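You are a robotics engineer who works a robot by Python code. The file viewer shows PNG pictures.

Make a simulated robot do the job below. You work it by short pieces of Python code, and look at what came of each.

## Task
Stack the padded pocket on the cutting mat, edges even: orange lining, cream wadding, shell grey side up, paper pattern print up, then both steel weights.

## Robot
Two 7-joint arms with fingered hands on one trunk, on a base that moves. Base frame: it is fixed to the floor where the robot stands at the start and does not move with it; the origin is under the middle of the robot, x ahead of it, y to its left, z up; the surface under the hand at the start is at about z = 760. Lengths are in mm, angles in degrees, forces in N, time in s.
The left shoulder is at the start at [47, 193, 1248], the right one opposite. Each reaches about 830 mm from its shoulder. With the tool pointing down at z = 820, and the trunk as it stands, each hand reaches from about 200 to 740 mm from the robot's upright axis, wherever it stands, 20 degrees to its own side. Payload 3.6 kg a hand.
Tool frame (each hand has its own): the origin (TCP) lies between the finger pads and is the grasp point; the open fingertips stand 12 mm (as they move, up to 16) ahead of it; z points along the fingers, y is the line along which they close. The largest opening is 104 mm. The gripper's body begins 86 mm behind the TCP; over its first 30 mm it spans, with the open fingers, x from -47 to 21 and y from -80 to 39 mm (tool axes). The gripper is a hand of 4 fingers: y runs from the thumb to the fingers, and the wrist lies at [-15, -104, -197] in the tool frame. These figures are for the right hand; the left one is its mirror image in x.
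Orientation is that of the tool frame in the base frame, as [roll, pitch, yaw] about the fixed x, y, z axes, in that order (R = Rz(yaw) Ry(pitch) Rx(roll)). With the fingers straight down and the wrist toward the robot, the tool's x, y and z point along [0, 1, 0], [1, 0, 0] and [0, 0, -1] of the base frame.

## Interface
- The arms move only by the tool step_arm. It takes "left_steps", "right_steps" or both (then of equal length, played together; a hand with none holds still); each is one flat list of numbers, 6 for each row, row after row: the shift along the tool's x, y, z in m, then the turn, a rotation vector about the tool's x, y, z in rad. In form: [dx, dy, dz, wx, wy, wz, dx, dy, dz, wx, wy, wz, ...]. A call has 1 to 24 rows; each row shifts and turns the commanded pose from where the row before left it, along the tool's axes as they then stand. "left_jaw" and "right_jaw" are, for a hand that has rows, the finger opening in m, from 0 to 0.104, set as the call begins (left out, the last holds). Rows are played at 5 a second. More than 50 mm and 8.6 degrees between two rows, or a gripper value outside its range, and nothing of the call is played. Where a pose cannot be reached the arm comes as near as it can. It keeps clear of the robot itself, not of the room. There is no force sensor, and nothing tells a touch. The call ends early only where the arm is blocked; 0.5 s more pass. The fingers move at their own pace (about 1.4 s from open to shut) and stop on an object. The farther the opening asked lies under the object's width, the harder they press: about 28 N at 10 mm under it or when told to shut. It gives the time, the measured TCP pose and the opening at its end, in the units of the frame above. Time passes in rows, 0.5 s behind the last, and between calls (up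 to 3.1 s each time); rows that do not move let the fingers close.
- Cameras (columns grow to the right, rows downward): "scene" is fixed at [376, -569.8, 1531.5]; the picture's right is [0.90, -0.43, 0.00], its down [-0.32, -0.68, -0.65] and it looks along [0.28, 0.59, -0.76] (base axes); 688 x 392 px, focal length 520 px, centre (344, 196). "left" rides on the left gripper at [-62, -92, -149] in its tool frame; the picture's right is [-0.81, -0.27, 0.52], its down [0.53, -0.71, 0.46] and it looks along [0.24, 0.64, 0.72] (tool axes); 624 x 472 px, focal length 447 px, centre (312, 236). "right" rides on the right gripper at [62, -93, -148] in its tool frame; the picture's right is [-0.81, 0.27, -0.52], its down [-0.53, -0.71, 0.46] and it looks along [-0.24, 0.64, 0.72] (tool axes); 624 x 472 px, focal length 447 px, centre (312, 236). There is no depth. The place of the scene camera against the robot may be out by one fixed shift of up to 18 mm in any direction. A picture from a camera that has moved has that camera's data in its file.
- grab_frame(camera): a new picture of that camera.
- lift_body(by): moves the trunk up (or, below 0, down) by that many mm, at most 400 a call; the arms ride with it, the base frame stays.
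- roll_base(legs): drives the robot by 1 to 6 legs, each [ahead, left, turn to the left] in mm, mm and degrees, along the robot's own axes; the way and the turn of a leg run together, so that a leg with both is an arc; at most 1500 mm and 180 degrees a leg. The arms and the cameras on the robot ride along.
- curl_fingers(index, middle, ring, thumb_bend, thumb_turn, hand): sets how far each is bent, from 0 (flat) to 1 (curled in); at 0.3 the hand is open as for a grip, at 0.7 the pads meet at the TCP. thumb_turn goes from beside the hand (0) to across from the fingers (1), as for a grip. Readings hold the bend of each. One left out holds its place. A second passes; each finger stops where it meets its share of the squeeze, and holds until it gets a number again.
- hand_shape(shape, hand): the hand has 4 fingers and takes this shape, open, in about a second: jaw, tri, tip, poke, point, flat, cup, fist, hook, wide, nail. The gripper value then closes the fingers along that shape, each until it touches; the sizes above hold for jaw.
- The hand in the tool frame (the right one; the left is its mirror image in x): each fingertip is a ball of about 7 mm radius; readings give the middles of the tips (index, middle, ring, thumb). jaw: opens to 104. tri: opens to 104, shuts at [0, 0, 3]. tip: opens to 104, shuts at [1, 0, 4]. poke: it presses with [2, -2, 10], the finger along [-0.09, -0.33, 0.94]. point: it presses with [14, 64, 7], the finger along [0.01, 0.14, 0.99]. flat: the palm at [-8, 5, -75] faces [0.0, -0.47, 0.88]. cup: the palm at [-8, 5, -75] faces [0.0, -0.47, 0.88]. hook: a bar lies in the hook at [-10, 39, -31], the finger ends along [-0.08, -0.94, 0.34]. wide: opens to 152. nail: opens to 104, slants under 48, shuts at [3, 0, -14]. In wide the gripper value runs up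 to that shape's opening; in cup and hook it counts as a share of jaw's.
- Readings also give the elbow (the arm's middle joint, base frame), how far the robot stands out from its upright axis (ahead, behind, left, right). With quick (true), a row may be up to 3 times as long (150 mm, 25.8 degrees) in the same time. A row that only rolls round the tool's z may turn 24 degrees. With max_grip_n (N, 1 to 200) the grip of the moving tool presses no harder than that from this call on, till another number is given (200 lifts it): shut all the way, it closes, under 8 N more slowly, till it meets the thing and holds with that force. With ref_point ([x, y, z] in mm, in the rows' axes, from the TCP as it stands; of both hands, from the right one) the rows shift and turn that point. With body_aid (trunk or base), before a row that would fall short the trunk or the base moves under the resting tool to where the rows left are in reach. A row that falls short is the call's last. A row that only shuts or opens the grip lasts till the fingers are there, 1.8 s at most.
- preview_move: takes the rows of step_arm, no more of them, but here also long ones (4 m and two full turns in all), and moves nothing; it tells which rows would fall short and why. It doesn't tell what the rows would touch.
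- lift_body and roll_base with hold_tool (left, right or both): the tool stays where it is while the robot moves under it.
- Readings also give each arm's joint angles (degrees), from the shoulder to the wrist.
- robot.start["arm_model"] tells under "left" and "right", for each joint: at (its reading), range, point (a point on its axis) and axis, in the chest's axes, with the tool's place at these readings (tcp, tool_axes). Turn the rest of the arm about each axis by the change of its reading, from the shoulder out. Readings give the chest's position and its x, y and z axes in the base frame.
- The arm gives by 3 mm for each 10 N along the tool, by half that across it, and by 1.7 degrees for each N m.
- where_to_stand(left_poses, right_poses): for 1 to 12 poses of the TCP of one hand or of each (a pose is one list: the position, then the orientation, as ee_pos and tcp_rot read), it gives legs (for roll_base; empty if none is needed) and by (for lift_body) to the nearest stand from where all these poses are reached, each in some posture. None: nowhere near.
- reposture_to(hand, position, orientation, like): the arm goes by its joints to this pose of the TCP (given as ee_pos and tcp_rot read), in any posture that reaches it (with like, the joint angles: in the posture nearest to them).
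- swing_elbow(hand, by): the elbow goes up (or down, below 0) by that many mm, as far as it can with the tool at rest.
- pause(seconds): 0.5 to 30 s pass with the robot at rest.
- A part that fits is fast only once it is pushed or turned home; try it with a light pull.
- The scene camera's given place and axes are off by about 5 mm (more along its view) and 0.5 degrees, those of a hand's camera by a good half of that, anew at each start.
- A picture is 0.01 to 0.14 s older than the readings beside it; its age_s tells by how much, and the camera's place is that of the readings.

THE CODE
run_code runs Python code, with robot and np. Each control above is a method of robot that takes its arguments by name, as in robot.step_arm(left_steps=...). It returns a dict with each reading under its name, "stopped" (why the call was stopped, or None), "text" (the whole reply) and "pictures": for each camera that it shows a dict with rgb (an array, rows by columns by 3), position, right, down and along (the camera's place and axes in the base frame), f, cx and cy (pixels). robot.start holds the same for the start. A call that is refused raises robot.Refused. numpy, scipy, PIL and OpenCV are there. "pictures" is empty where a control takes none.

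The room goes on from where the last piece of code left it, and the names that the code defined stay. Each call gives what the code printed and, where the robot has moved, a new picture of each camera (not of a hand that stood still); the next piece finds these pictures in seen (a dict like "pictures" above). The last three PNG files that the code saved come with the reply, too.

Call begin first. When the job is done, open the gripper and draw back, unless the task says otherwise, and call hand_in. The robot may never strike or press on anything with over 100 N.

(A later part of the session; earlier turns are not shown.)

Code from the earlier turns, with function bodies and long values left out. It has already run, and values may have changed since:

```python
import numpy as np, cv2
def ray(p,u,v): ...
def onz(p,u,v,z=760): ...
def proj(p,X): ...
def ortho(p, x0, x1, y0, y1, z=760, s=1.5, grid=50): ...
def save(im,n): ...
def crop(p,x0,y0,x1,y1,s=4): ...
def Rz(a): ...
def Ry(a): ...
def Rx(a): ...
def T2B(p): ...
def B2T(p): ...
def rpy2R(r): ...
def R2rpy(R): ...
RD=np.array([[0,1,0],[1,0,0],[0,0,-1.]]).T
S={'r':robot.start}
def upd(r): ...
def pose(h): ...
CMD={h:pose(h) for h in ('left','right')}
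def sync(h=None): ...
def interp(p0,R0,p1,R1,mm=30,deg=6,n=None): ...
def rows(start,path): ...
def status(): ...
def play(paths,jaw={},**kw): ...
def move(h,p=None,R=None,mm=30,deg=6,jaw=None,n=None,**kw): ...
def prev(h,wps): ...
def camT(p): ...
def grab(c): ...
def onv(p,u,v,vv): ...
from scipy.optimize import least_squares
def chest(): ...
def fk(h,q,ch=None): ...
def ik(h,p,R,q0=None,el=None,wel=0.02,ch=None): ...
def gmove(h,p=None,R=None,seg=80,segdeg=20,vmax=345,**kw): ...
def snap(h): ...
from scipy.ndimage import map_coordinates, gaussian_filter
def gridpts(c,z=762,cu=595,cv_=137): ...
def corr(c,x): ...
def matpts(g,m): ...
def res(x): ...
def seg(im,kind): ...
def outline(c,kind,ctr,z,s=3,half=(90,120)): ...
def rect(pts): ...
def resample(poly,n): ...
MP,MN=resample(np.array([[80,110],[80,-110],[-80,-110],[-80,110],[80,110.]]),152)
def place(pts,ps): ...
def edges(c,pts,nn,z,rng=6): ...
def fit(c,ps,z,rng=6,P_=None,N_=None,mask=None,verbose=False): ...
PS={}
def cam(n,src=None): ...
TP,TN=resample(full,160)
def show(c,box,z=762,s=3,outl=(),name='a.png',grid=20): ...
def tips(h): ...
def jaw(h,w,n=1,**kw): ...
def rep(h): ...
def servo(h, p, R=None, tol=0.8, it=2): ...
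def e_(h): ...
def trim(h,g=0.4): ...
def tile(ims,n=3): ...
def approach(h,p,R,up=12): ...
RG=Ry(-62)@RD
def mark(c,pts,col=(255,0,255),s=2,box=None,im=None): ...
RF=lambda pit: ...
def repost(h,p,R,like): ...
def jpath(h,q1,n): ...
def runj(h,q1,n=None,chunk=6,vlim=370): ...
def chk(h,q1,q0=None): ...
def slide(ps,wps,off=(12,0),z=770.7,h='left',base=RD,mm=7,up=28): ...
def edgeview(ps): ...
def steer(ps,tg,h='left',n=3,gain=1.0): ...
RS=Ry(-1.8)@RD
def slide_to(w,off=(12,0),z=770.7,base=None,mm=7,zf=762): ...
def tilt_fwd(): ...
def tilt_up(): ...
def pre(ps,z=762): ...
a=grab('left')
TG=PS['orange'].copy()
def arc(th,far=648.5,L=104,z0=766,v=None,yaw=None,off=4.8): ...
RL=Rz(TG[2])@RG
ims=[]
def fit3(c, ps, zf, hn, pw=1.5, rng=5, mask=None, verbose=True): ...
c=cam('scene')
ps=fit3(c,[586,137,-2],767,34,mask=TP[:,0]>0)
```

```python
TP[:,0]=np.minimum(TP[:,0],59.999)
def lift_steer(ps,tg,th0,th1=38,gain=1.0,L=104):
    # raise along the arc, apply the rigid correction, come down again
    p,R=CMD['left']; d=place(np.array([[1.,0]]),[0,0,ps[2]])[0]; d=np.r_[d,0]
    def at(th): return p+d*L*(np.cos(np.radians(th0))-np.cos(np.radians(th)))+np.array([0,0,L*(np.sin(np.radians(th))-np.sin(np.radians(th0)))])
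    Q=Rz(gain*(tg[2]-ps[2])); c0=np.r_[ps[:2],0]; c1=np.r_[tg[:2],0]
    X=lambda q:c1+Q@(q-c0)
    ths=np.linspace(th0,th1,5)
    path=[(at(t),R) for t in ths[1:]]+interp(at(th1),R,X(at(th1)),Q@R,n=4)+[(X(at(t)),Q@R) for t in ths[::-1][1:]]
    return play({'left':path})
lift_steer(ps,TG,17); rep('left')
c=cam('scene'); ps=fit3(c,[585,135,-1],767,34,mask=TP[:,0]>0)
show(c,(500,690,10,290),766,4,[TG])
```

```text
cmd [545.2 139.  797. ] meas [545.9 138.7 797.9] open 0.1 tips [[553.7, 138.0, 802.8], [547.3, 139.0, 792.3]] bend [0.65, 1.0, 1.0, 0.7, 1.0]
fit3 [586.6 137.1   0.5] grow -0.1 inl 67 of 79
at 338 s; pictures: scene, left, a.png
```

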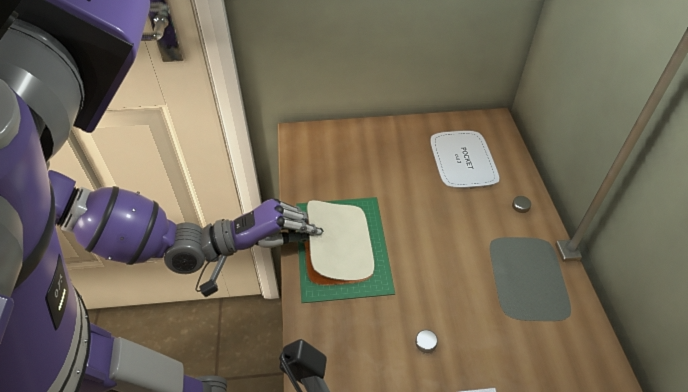

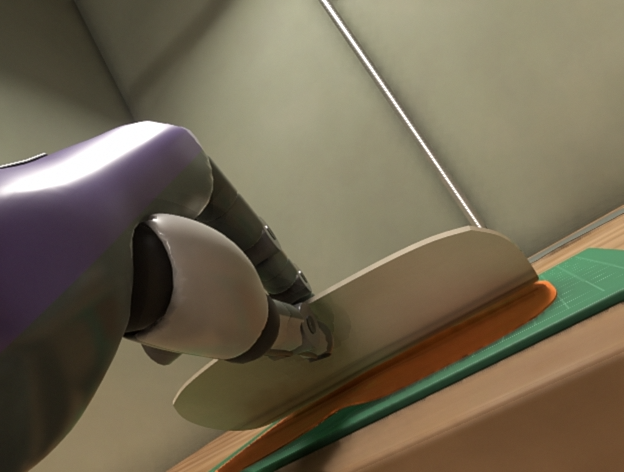

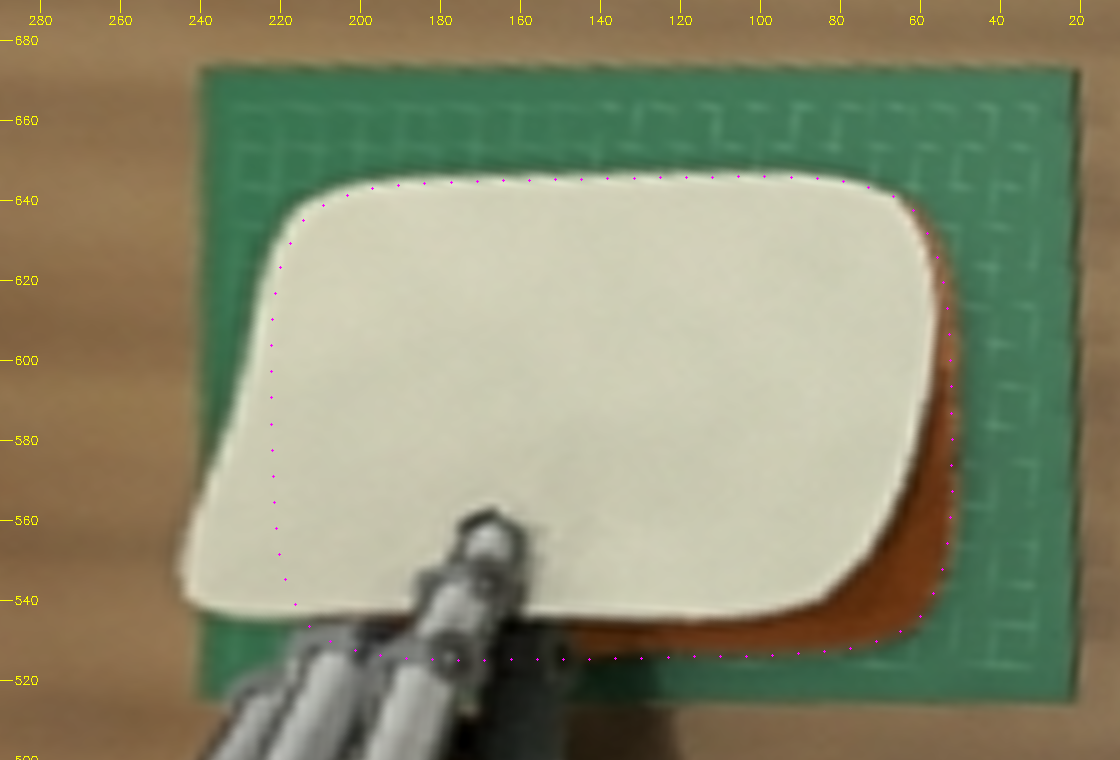

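```python
p,R=CMD['left']
move('left',p+[-3.3,0,-9],mm=3); rep('left')
c=cam('scene'); ps=fit3(c,ps,767,24,mask=TP[:,0]>-30)
jaw('left',13); rep('left')
c=cam('scene'); ps=fit3(c,ps,767,18,mask=TP[:,0]>-30)
show(c,(500,690,10,290),766,4,[TG])
```

```text
cmd [541.9 139.  788. ] meas [540.1 137.5 789.1] open 0.1 tips [[547.9, 136.9, 793.9], [540.7, 137.7, 782.5]] bend [0.65, 1.0, 1.0, 0.7, 1.0]
fit3 [586.  136.9   0.9] grow 0.4 inl 85 of 99
cmd [541.9 139.  788. ] meas [540.3 137.6 789.3] open 14.1 tips [[550.2, 137.8, 798.8], [535.9, 137.1, 774.4]] bend [0.64, 0.93, 0.95, 0.66, 1.0]
fit3 [585.6 136.2   1.4] grow -0.2 inl 82 of 99
at 340 s; pictures: scene, left, a.png
```

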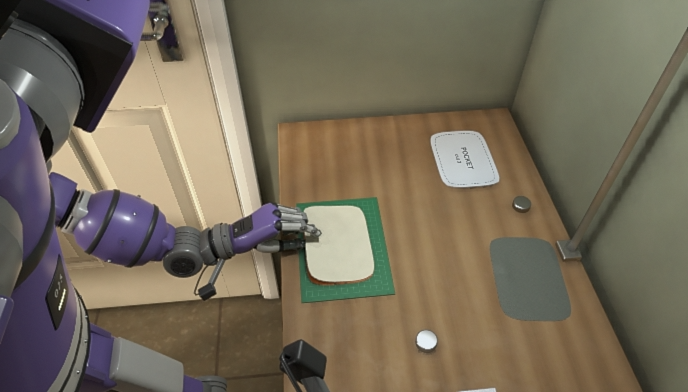

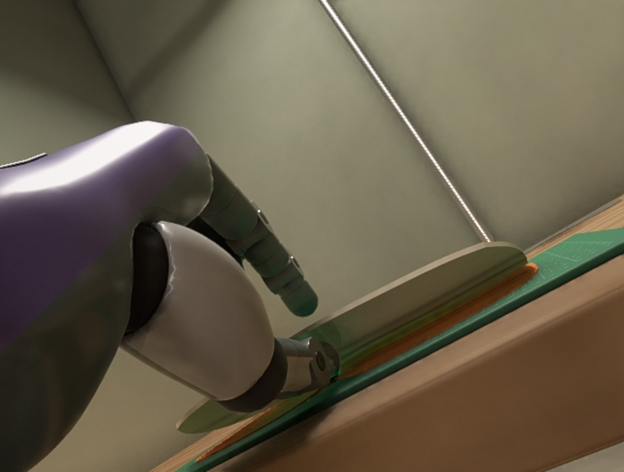

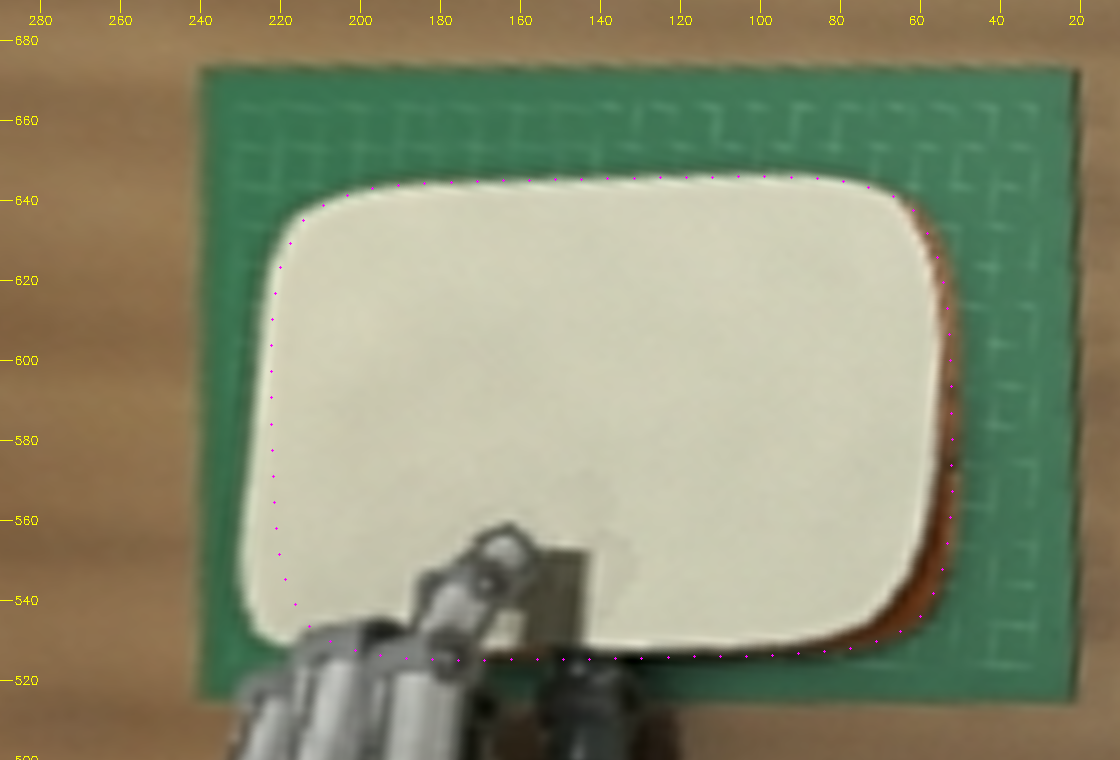

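```python
def flick(dist=48,up=3):
    p,R=CMD['left']; d=R[:,2].copy(); d[2]=0; d/=np.linalg.norm(d)
    return move('left',p-dist*d+[0,0,up],n=1)
move('left',CMD['left'][0]+[0,0,1.5],n=1)
flick(); rep('left')
c=cam('scene'); ps=fit(c,ps,767,verbose=True); print(ps.round(1))
show(c,(500,690,10,290),766,4,[TG])
gmove('left',[500,190,805],RG,vmax=330); save(crop(grab('left'),300,250,624,472,4),'b.png')
```

```text
cmd [494.1 133.8 792.5] meas [493.  134.3 794.1] open 13.4 tips [[502.9, 134.5, 803.6], [488.5, 133.8, 779.2]] bend [0.64, 0.93, 0.95, 0.66, 1.0]
grow 0.3 inl 160 of 160
[585.2 138.6   1.6]
at 342 s; pictures: scene, left, a.png, b.png
```

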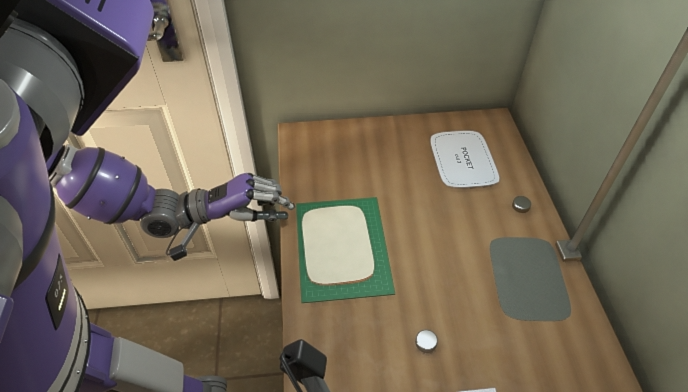

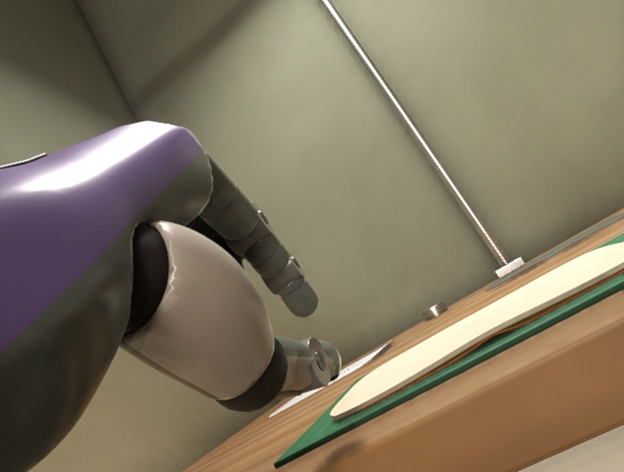

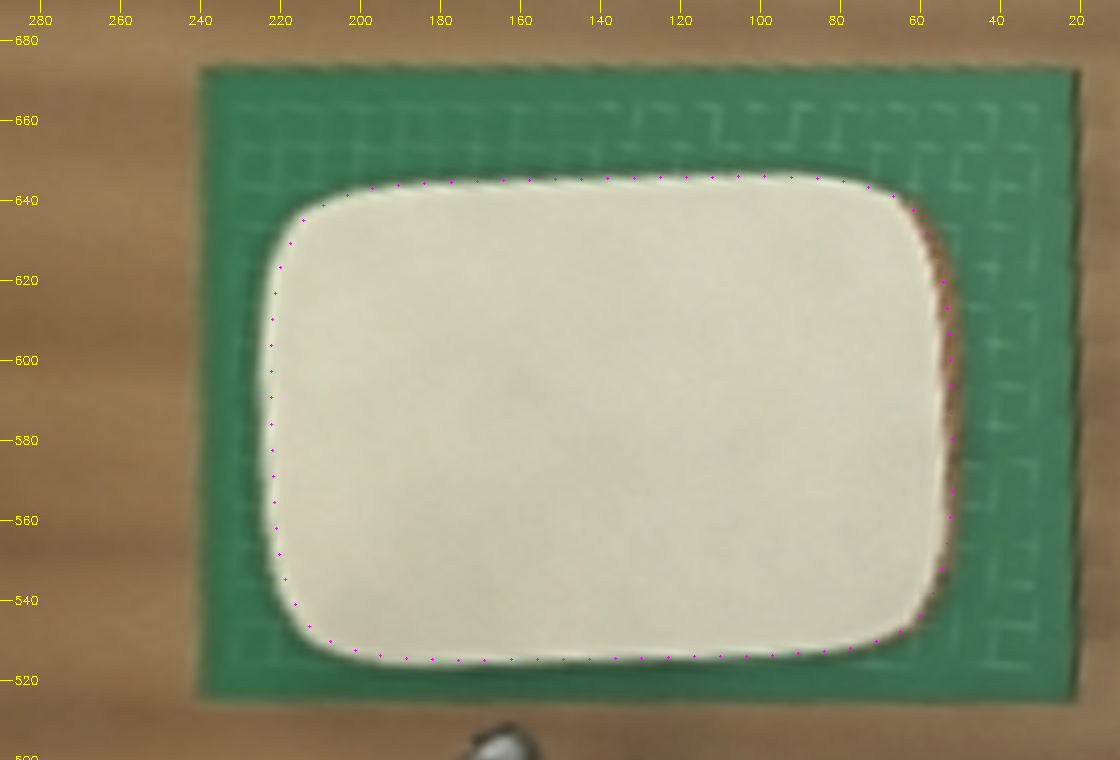

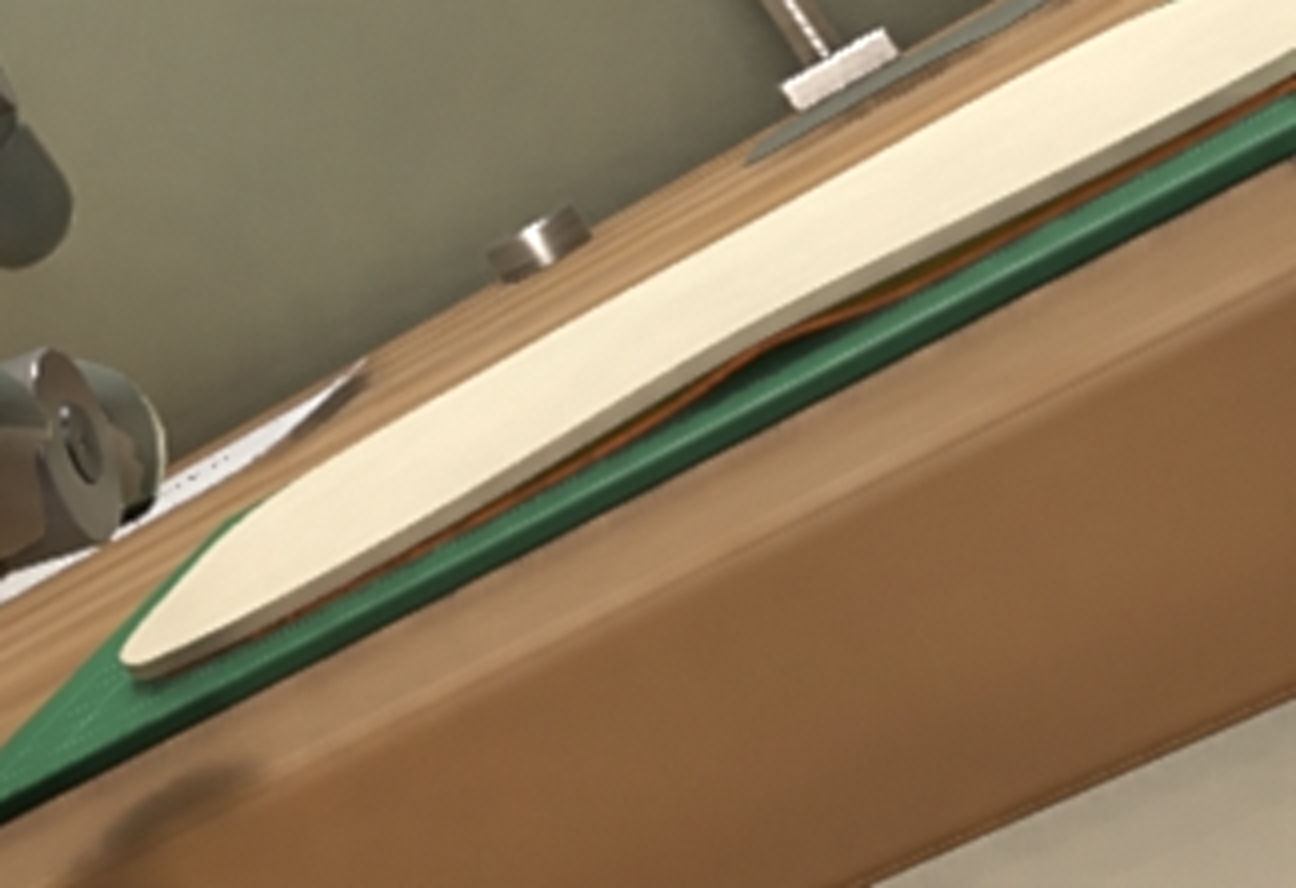

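```python
PS['cream']=ps
tilt_up()
gmove('left',[580,215,880],Ry(15)@RD,vmax=335)
c2=cam('left'); p2=fit(c2,ps,767,verbose=True); print('hand cam',p2.round(1),fit(c2,[594,133,0],763,P_=MP,N_=MN).round(1))
show(c2,(500,690,10,260),766,4,[TG])
jaw('left',40)
gmove('left',[800,100,840],RD,vmax=335)
c=cam('scene'); ps=fit(c,PS['olive'],761,verbose=True); print(ps.round(1))
q=place(np.array([[-20.,0]]),ps)[0]
approach('left',[q[0],q[1],770.7],Rz(ps[2])@RS); rep('left')
ps=slide_to([830,55,-3],off=(-20,0),zf=761)
```

```text
q [0.4, 22.3, 11.4, 130.8, 22.6, -75.5, 6.5] elbow [209. 203. 966.] err [-1.1 -0.6  1.2] out [479.0, 260.0, 380.0, 555.0]
grow -0.3 inl 128 of 160
hand cam [586.9 138.6   1.8] [595.9 132.9   0.1]
grow 0.1 inl 151 of 160
[910.7  33.9  -7.5]
cmd [890.9  36.5 770.7] meas [890.5  35.8 773.3] open 38.9 tips [[917.3, 32.3, 770.7], [862.2, 39.2, 769.5]] bend [0.54, 0.93, 0.95, 0.55, 1.0]
cmd [810.   56.  770.7] meas [808.7  56.1 773.2] open 41.0 tips [[835.7, 54.4, 770.5], [780.2, 57.5, 769.5]] bend [0.54, 0.93, 0.95, 0.55, 1.0]
grow 0.1 inl 115 of 160
piece [829.2  53.2  -5.1] elbow [420. 152. 980.]
at 364 s; pictures: scene, left, a.png
```

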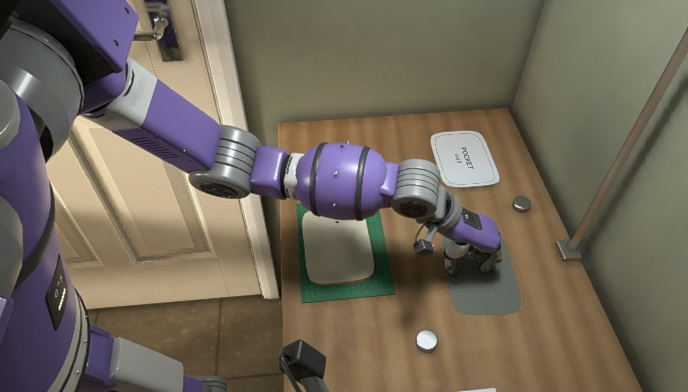

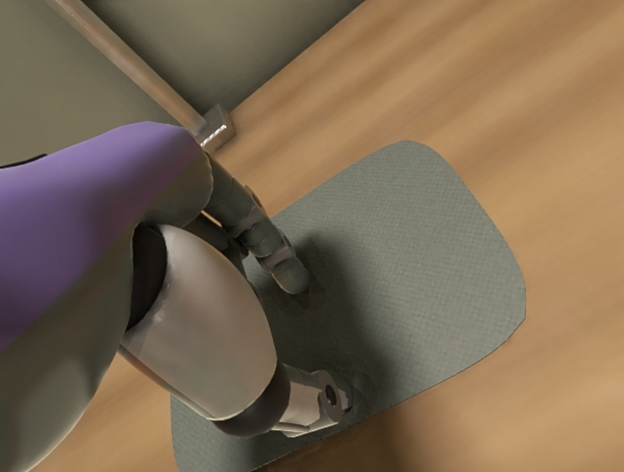

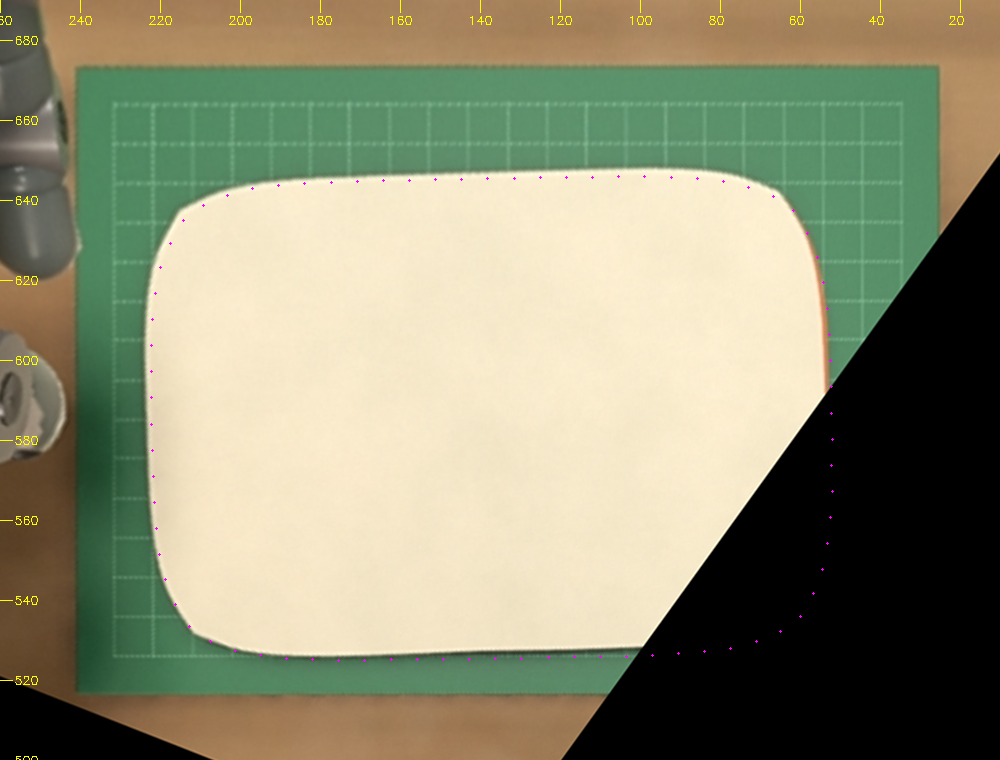

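```python
move('left',CMD['left'][0]+[0,0,15],mm=8)
q=place(np.array([[12.,0]]),ps)[0]
approach('left',[q[0],q[1],770.7],Rz(ps[2])@RS); rep('left')
def curyaw(): return R2rpy(CMD['left'][1]@RS.T)[2]
ps=slide_to([745,110,0],zf=761)
ps=slide_to([744,230,curyaw()-0.6*ps[2]],zf=761)
ps=slide_to([744,342,curyaw()-0.6*ps[2]],zf=761)
```

```text
cmd [841.2  52.1 770.7] meas [841.7  51.6 773.7] open 41.2 tips [[868.7, 49.2, 770.9], [813.0, 54.5, 769.9]] bend [0.54, 0.93, 0.95, 0.54, 1.0]
cmd [757.  110.  770.7] meas [759.8 108.9 773.7] open 39.8 tips [[786.9, 108.9, 771.0], [733.6, 107.6, 770.3]] bend [0.54, 0.93, 0.95, 0.55, 1.0]
grow -0.0 inl 107 of 160
piece [747.9 105.   -8.6] elbow [366. 187. 968.]
cmd [756.  231.1 770.7] meas [755.7 230.7 773.1] open 41.0 tips [[782.7, 233.1, 770.2], [727.8, 227.8, 768.5]] bend [0.54, 0.93, 0.95, 0.54, 1.0]
grow -0.0 inl 68 of 160
piece [743.4 224.1  -8.7] elbow [356. 240. 990.]
cmd [755.8 344.2 770.7] meas [755.  343.6 772.2] open 41.2 tips [[781.7, 348.4, 769.4], [727.6, 338.3, 767.5]] bend [0.54, 0.93, 0.95, 0.54, 1.0]
grow 2.1 inl 73 of 160
piece [743.  341.1  10. ] elbow [ 371.  274. 1021.]
at 379 s; pictures: scene, left
```

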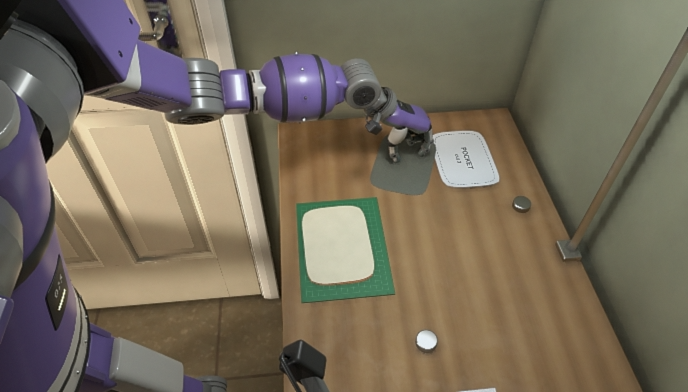

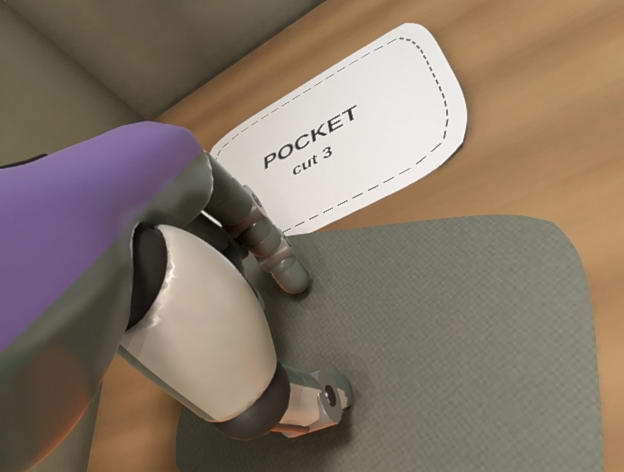

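```python
def search(c,ps0,z,yaws=range(-30,31,3),d=(-12,-6,0,6,12),mask=None):
    best=None
    for y in yaws:
        for a in d:
            for b in d:
                p=np.array([ps0[0]+a,ps0[1]+b,ps0[2]+y]); e,ok,dd=edges(c,place(TP[::2],p),place(TN[::2],[0,0,p[2]]),z,6)
                sc=(ok&(abs(dd)<3.5)).sum()
                if best is None or sc>best[0]: best=(sc,p)
    return fit(c,best[1],z,verbose=True,mask=mask)
c=cam('scene'); ps=search(c,[743,332,-15],761,yaws=range(-9,10,3)); print(ps.round(1))
pp=fit(c,PS['paper'],761,verbose=True); print(pp.round(1))
save(tile([show(c,(640,960,200,480),761,2.5,[ps,pp],None),show(cam('left'),(640,960,200,480),761,2.5,[ps,pp],None)],2),'a.png')
```

```text
grow 0.0 inl 125 of 160
[744.1 331.2 -21.4]
grow 0.1 inl 110 of 160
[872.8 332.6  -0.5]
at 379 s; pictures: a.png
```

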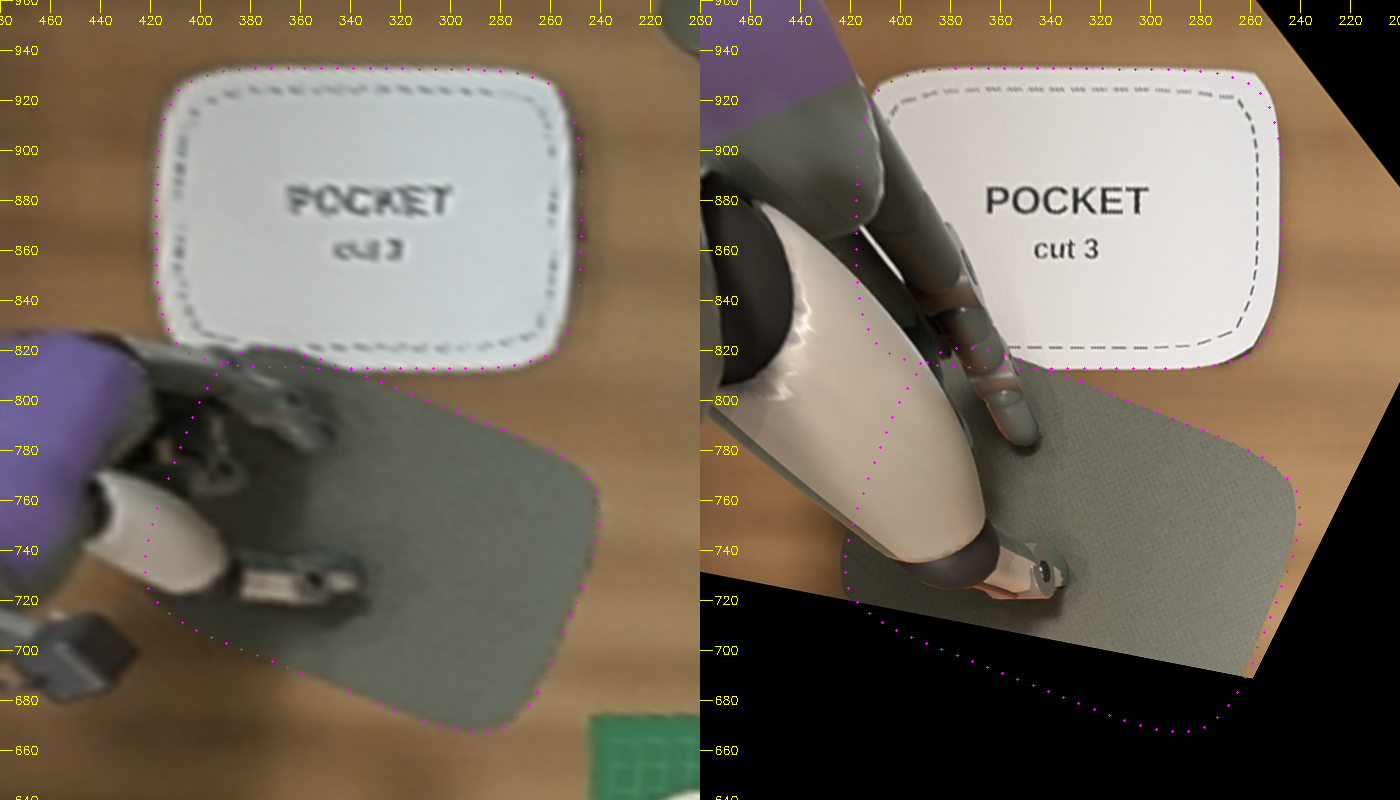

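```python
move('left',CMD['left'][0]+[0,0,18],mm=8)
jaw('left',48)
q=place(np.array([[10.,0]]),ps)[0]
RS=RD.copy()
gmove('left',[q[0],q[1],786],Rz(-12)@RS); trim('left')
t=tips('left'); print('dz index-thumb',(t[0,2]-t[3,2]).round(1))
approach('left',[q[0],q[1],770],Rz(-12)@RS); rep('left')
def drag(ps,tg,z=None,mm=7,zf=761):
    p,R=CMD['left']; Q=Rz(tg[2]-ps[2]); p1=np.r_[tg[:2],0]+Q@(p-np.r_[ps[:2],0])
    if z is not None: p1[2]=z
    move('left',p1,Q@R,mm=mm,deg=2.5); rep('left')
    c=cam('scene'); p2=search(c,tg,zf,yaws=(-8,-4,0,4,8),d=(-5,0,5)); print('piece',p2.round(1),'elbow',B2T(S['r']['left_elbow']).round(0),'yaw',curyaw().round(1)); return p2
ps=drag(ps,[738,340,-10])
ps=drag(ps,[725,343,0])
```

```text
dz index-thumb -0.8
cmd [753.4 327.6 770. ] meas [753.3 327.7 770.9] open 47.6 tips [[784.4, 321.7, 766.6], [722.8, 333.6, 767.5]] bend [0.52, 0.93, 0.95, 0.53, 1.0]
cmd [747.8 338.3 770. ] meas [747.  338.5 771.7] open 47.4 tips [[779.0, 337.9, 766.8], [715.9, 338.4, 768.2]] bend [0.5, 0.93, 0.95, 0.5, 1.0]
grow -0.3 inl 122 of 160
piece [738.7 340.   -9.8] elbow [ 368.  286. 1032.] yaw -0.6
cmd [734.3 342.8 770. ] meas [733.  343.9 772.3] open 48.9 tips [[763.7, 349.1, 769.0], [702.3, 338.6, 768.8]] bend [0.51, 0.93, 0.95, 0.51, 1.0]
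grow 0.1 inl 119 of 160
piece [725.6 343.3  -2. ] elbow [ 347.  291. 1020.] yaw 9.2
at 388 s; pictures: scene, left
```

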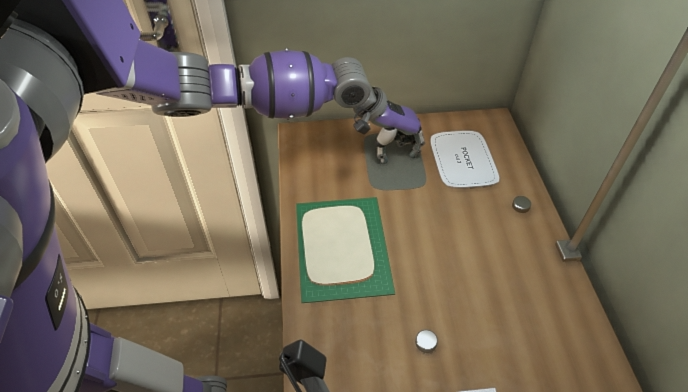

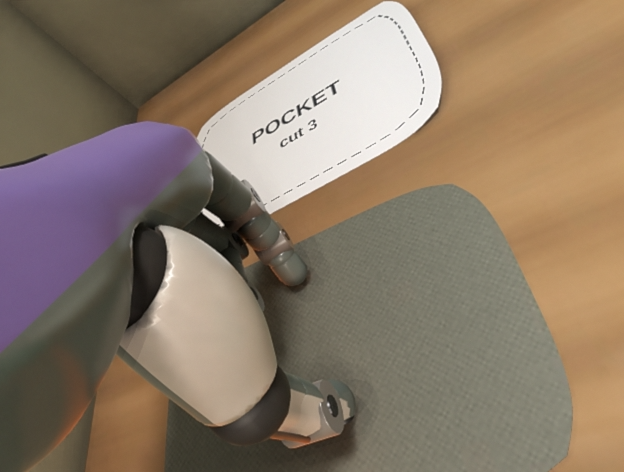

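```python
ps=drag(ps,[655,345,0])
ps=drag(ps,[585,345,0])
ps=drag(ps,[516,345,0])
move('left',CMD['left'][0]+[0,0,30],mm=8)
gmove('left',[530,300,850],RD,vmax=340,jaw=34)
tilt_fwd()
gmove('left',[425,260,820],RG,seg=50,vmax=330)
c=cam('scene'); ps=fit(c,ps,761,mask=TP[:,0]>-25,verbose=True); print(ps.round(1)); PS['olive']=ps
print('wadding',fit(c,PS['cream'],767).round(1),'mat',fit(c,[594,133,0],763,P_=MP,N_=MN).round(1))
pre(ps)
```

```text
cmd [663.8 344.8 770. ] meas [662.3 343.1 772.7] open 48.1 tips [[692.7, 349.4, 769.3], [631.9, 336.6, 769.3]] bend [0.51, 0.93, 0.95, 0.52, 1.0]
grow 0.2 inl 120 of 160
piece [658.7 344.1   0.8] elbow [ 276.  305. 1027.] yaw 11.2
cmd [590.1 345.7 770. ] meas [588.3 345.9 772. ] open 48.2 tips [[618.1, 353.2, 768.0], [557.8, 339.7, 768.5]] bend [0.51, 0.93, 0.95, 0.52, 1.0]
grow -0.1 inl 120 of 160
piece [591.9 348.3   3.4] elbow [ 205.  310. 1046.] yaw 10.5
cmd [514.1 342.5 770. ] meas [514.  342.  772.5] open 47.1 tips [[543.6, 346.1, 768.5], [483.3, 337.6, 768.9]] bend [0.52, 0.93, 0.95, 0.51, 1.0]
grow -0.1 inl 127 of 160
piece [515.2 344.   -1.2] elbow [ 145.  310. 1084.] yaw 7.1
q [-27.7, 13.3, 7.6, 102.1, 9.3, 42.7, 6.8] elbow [  75.  152. 1023.] err [-2.7 -1.6 -2.4] out [479.0, 260.0, 358.0, 555.0]
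grow 0.5 inl 95 of 160
[513.4 344.1  -1.1]
wadding [585.2 138.6   1.6] mat [594.3 132.2  -0.2]
left p [423.  344.2 762.2] err [-0.2 -1.   0.1] ang 0.1 open 34.9 elbow [ 136.  234. 1015.] q [-17.3, 28.4, 10.6, 51.3, 11.3, 79.8, 25.8]
right p [ 635.3 -346.7 1060.6] err [0.7 0.5 0.3] ang 0.0 open 103.7 elbow [ 378. -595. 1181.] q [64.6, 71.8, -37.8, 140.6, -124.1, 86.7, -121.0]
t 412.9 base [178.6, -187.4, -20.0] out [479.0, 260.0, 524.0, 555.0] chest [ 259. -113. 1255.] trunk [-474.0, 62.0]
at 413 s; pictures: scene, left, a.png
```

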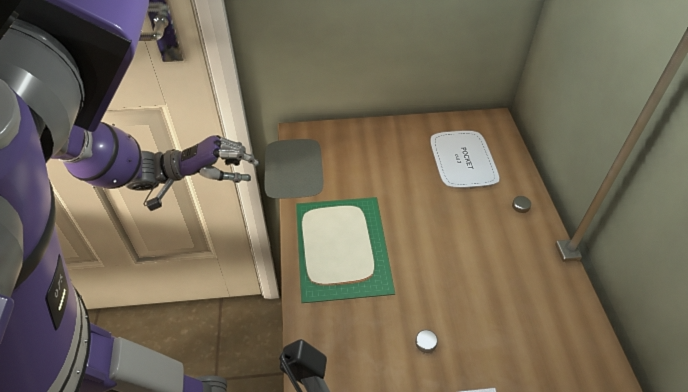

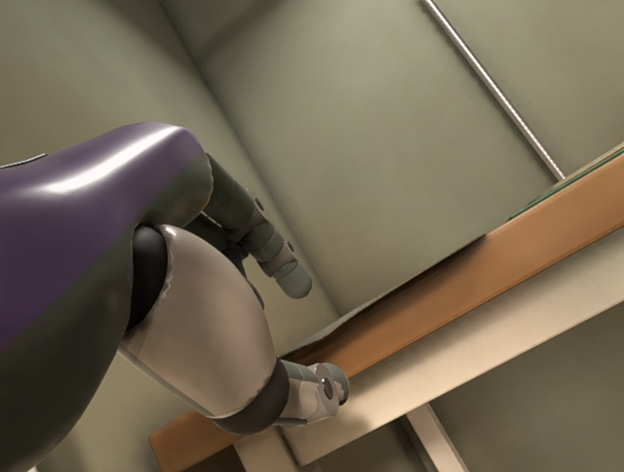

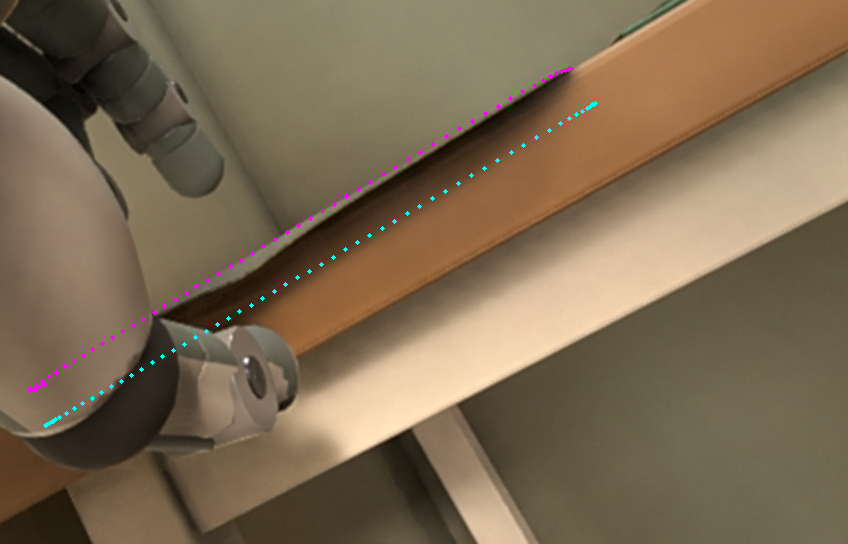

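```python
g=place(np.array([[-48.,0]]),ps)[0]
move('left',[g[0],g[1],762],mm=8); rep('left')
jaw('left',0,max_grip_n=8); rep('left'); b=grab('left'); b2=cam('scene')
t=tips('left'); pin=(t[0]+t[3])/2; p2=fit(b2,ps,761,mask=TP[:,0]>-25); print('piece',p2.round(1),'pinch',pin.round(1),'local',(Rz(-p2[2])[:2,:2]@(pin[:2]-p2[:2])).round(1))
r=move('left',[g[0]+2,g[1],790],mm=5); rep('left'); c1=grab('scene')
if not r['stopped']:
    move('left',[490,340,850],mm=8); rep('left'); print(S['r']['left_fingertips'])
save(b['rgb'],'a.png'); save(tile([crop(x,200,60,400,240,2.6) for x in (b2,c1,grab('scene'))]),'b.png')
```

```text
cmd [465.4 345.1 762. ] meas [463.2 344.7 762.9] open 34.9 tips [[478.3, 344.8, 781.9], [454.5, 344.3, 739.2]] bend [0.57, 0.93, 0.95, 0.57, 1.0]
cmd [465.4 345.1 762. ] meas [463.2 345.2 763.1] open 0.1 tips [[470.7, 343.5, 766.1], [464.4, 345.6, 753.7]] bend [0.68, 0.93, 0.95, 0.7, 1.0]
piece [512.4 345.6   1.2] pinch [467.6 344.6 759.9] local [-44.9  -0.1]
cmd [467.4 345.1 790. ] meas [466.7 344.2 791.2] open 0.1 tips [[474.0, 343.5, 793.1], [466.3, 344.2, 782.9]] bend [0.68, 1.0, 1.0, 0.7, 1.0]
cmd [490. 340. 850.] meas [490.  341.  851.2] open 0.1 tips [[497.3, 340.3, 853.1], [489.7, 341.0, 842.9]] bend [0.68, 1.0, 1.0, 0.7, 1.0]
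[[-0.6, 5.1, 5.5], [8.1, -1.7, -58.6], [25.5, -4.2, -66.5], [0.0, -7.5, 3.6]]
at 421 s; pictures: scene, left, a.png, b.png
```

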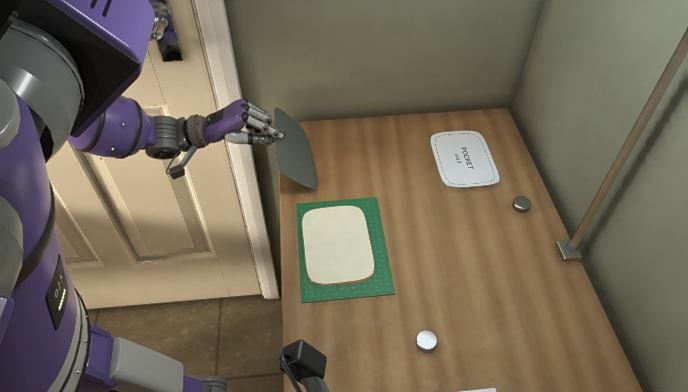

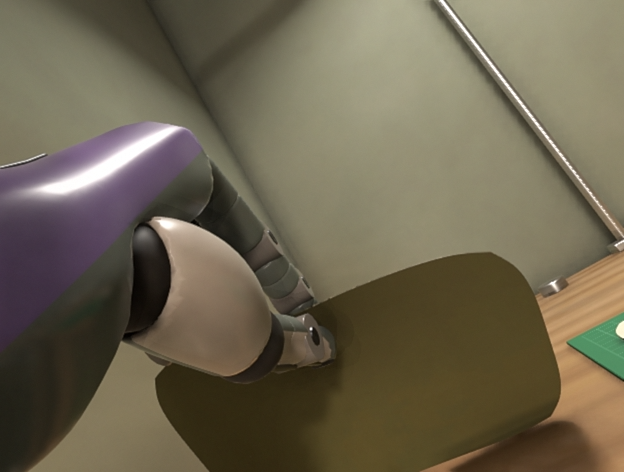

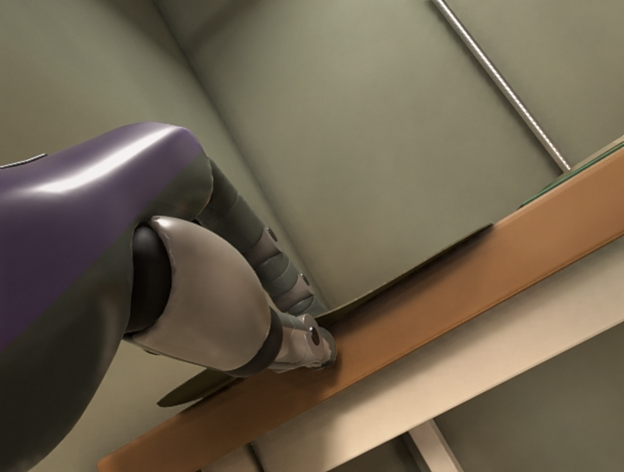

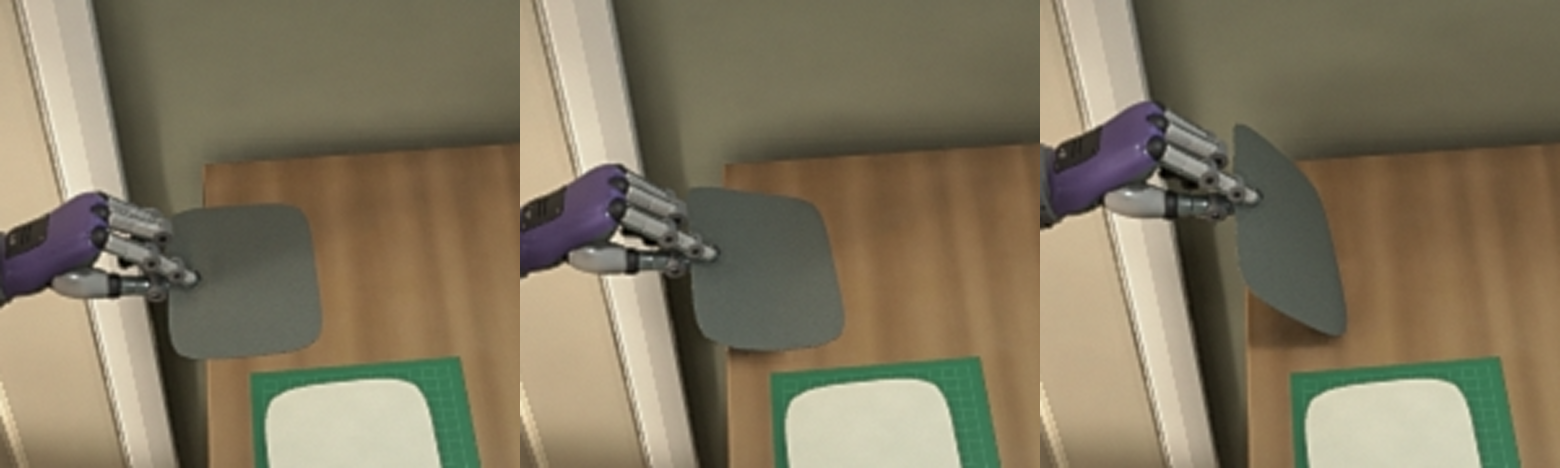

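```python
TG=np.array([585.4,137.9,1.3])
RL=Rz(TG[2]-3)@RG
move('left',[505,335,898],RL,mm=10,deg=2)
A2=lambda t:arc(t,far=647,L=105,z0=768+2.6,off=3.5)
r=gmove('left',A2(65)+[0,0,28],RL,seg=60,mm=15,vmax=330); trim('left'); status()
move('left',A2(65)+[0,0,8],RL,mm=8); trim('left')
ims=[]
for ths in ((65,60),(55,50,45),(40,35,30)):
    play({'left':[(A2(t),RL) for t in ths]}); rep('left'); ims.append(show(cam('scene'),(500,690,10,290),767,2,[TG],None)); ims.append(cv2.resize(grab('left')['rgb'],(560,380)))
save(np.vstack([np.hstack(ims[0::2]),np.hstack(ims[1::2])]),'a.png')
```

```text
left p [599.8 138.5 896.3] err [0.4 0.2 1.2] ang 0.2 open 0.1 elbow [105. 147. 995.] q [-19.9, 12.4, 6.2, 114.5, 9.1, 23.8, 4.7]
right p [ 635.2 -346.9 1060.5] err [0.6 0.3 0.2] ang 0.0 open 103.7 elbow [ 378. -595. 1181.] q [64.6, 71.7, -37.8, 140.6, -124.1, 86.7, -121.0]
t 427.6 base [178.6, -187.5, -20.0] out [479.0, 260.0, 334.0, 555.0] chest [ 259. -113. 1255.] trunk [-474.0, 62.0]
cmd [591.  138.  862.1] meas [589.  137.7 862.6] open 0.1 tips [[596.3, 136.8, 864.5], [588.7, 137.7, 854.3]] bend [0.68, 1.0, 1.0, 0.7, 1.0]
cmd [569.3 137.5 845.4] meas [568.6 137.3 844.7] open 0.1 tips [[575.9, 136.4, 846.6], [568.3, 137.3, 836.4]] bend [0.68, 1.0, 1.0, 0.7, 1.0]
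cmd [552.6 137.2 823.7] meas [552.1 136.8 824.2] open 0.1 tips [[559.4, 136.0, 826.1], [551.7, 136.8, 815.9]] bend [0.68, 1.0, 1.0, 0.7, 1.0]
at 431 s; pictures: scene, left, a.png
```

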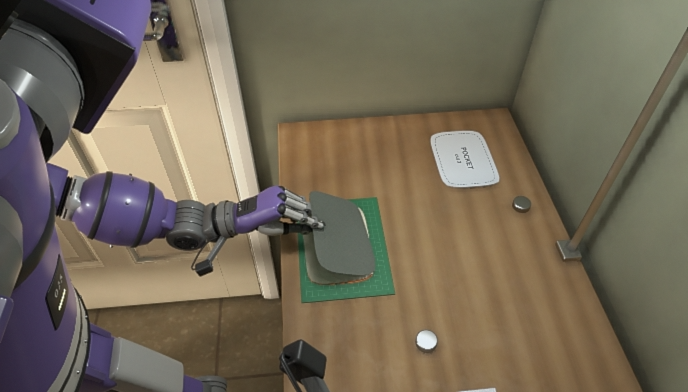

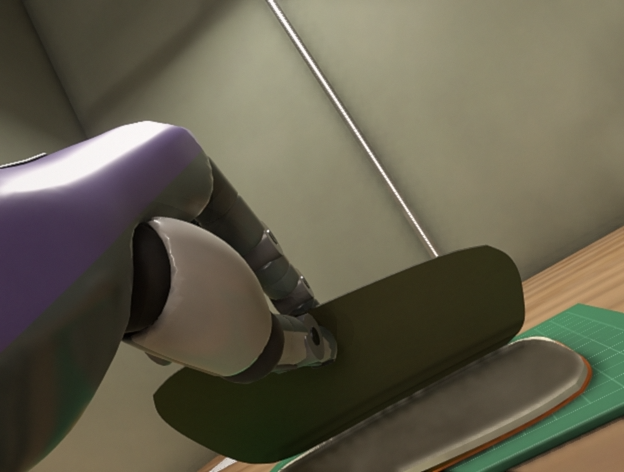

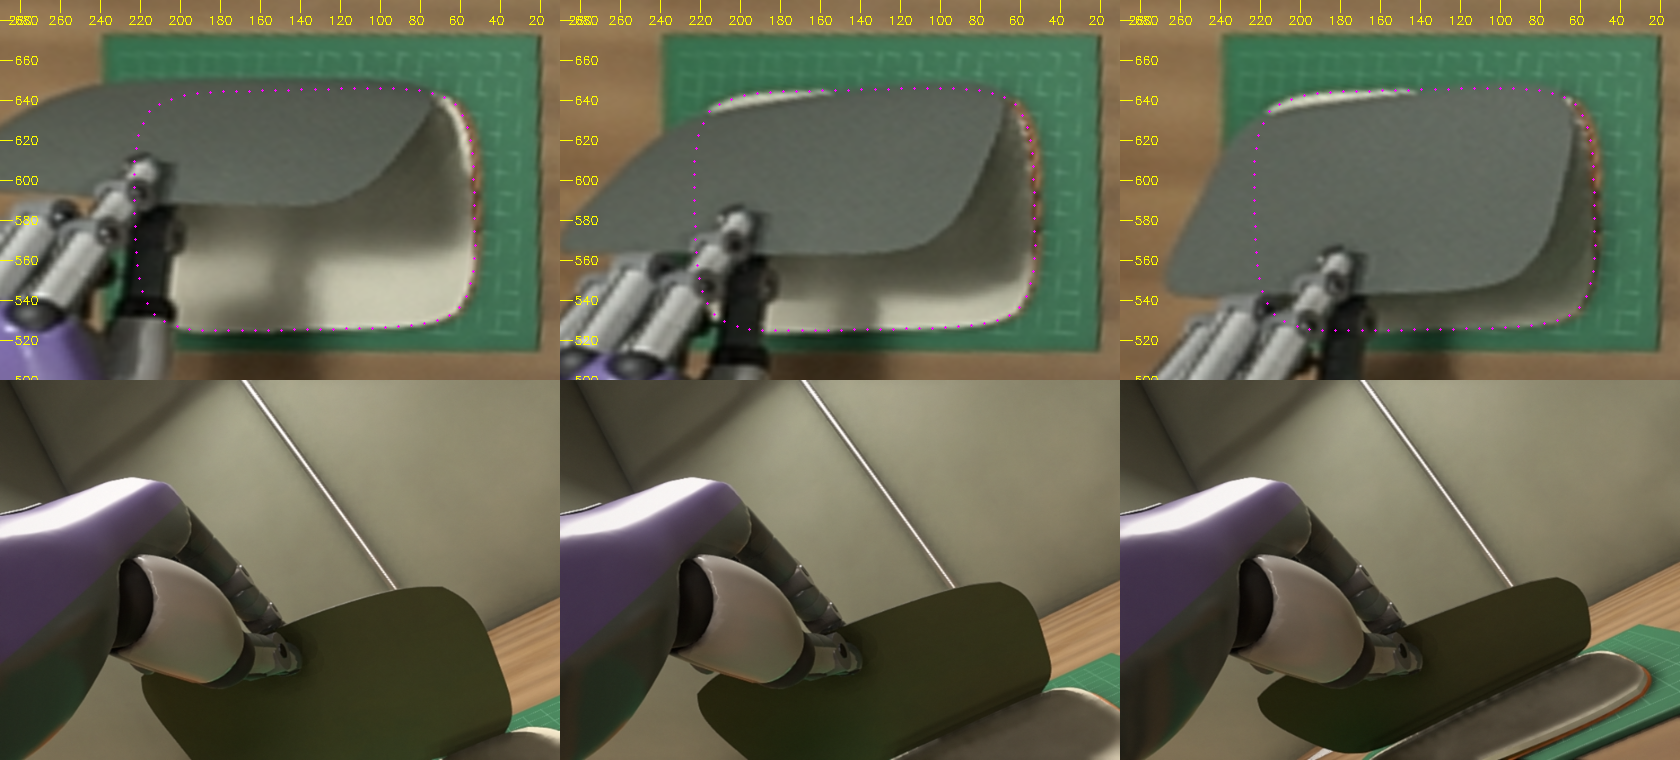

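```python
play({'left':[(A2(t),RL) for t in (25,21,17)]}); rep('left')
c=cam('scene'); ps=fit3(c,[585,143,6],768,34,mask=TP[:,0]>0); ims=[show(c,(500,690,10,290),768,2.8,[TG],None)]
lift_steer(ps,TG,17,L=105); rep('left')
c=cam('scene'); ps=fit3(c,TG,768,34,mask=TP[:,0]>0); ims.append(show(c,(500,690,10,290),768,2.8,[TG],None))
save(tile(ims,2),'a.png')
```

```text
cmd [543.1 136.9 801.9] meas [540.6 136.5 800.8] open 0.1 tips [[547.8, 135.7, 802.7], [540.2, 136.6, 792.5]] bend [0.68, 1.0, 1.0, 0.7, 1.0]
fit3 [583.1 138.2   2.5] grow 2.5 inl 62 of 79
cmd [545.3 137.5 801.9] meas [544.  137.7 803.9] open 0.1 tips [[550.0, 134.8, 806.2], [543.7, 137.7, 795.6]] bend [0.68, 1.0, 1.0, 0.7, 1.0]
fit3 [583.9 140.3   3.4] grow 2.1 inl 63 of 79
at 435 s; pictures: scene, left, a.png
```

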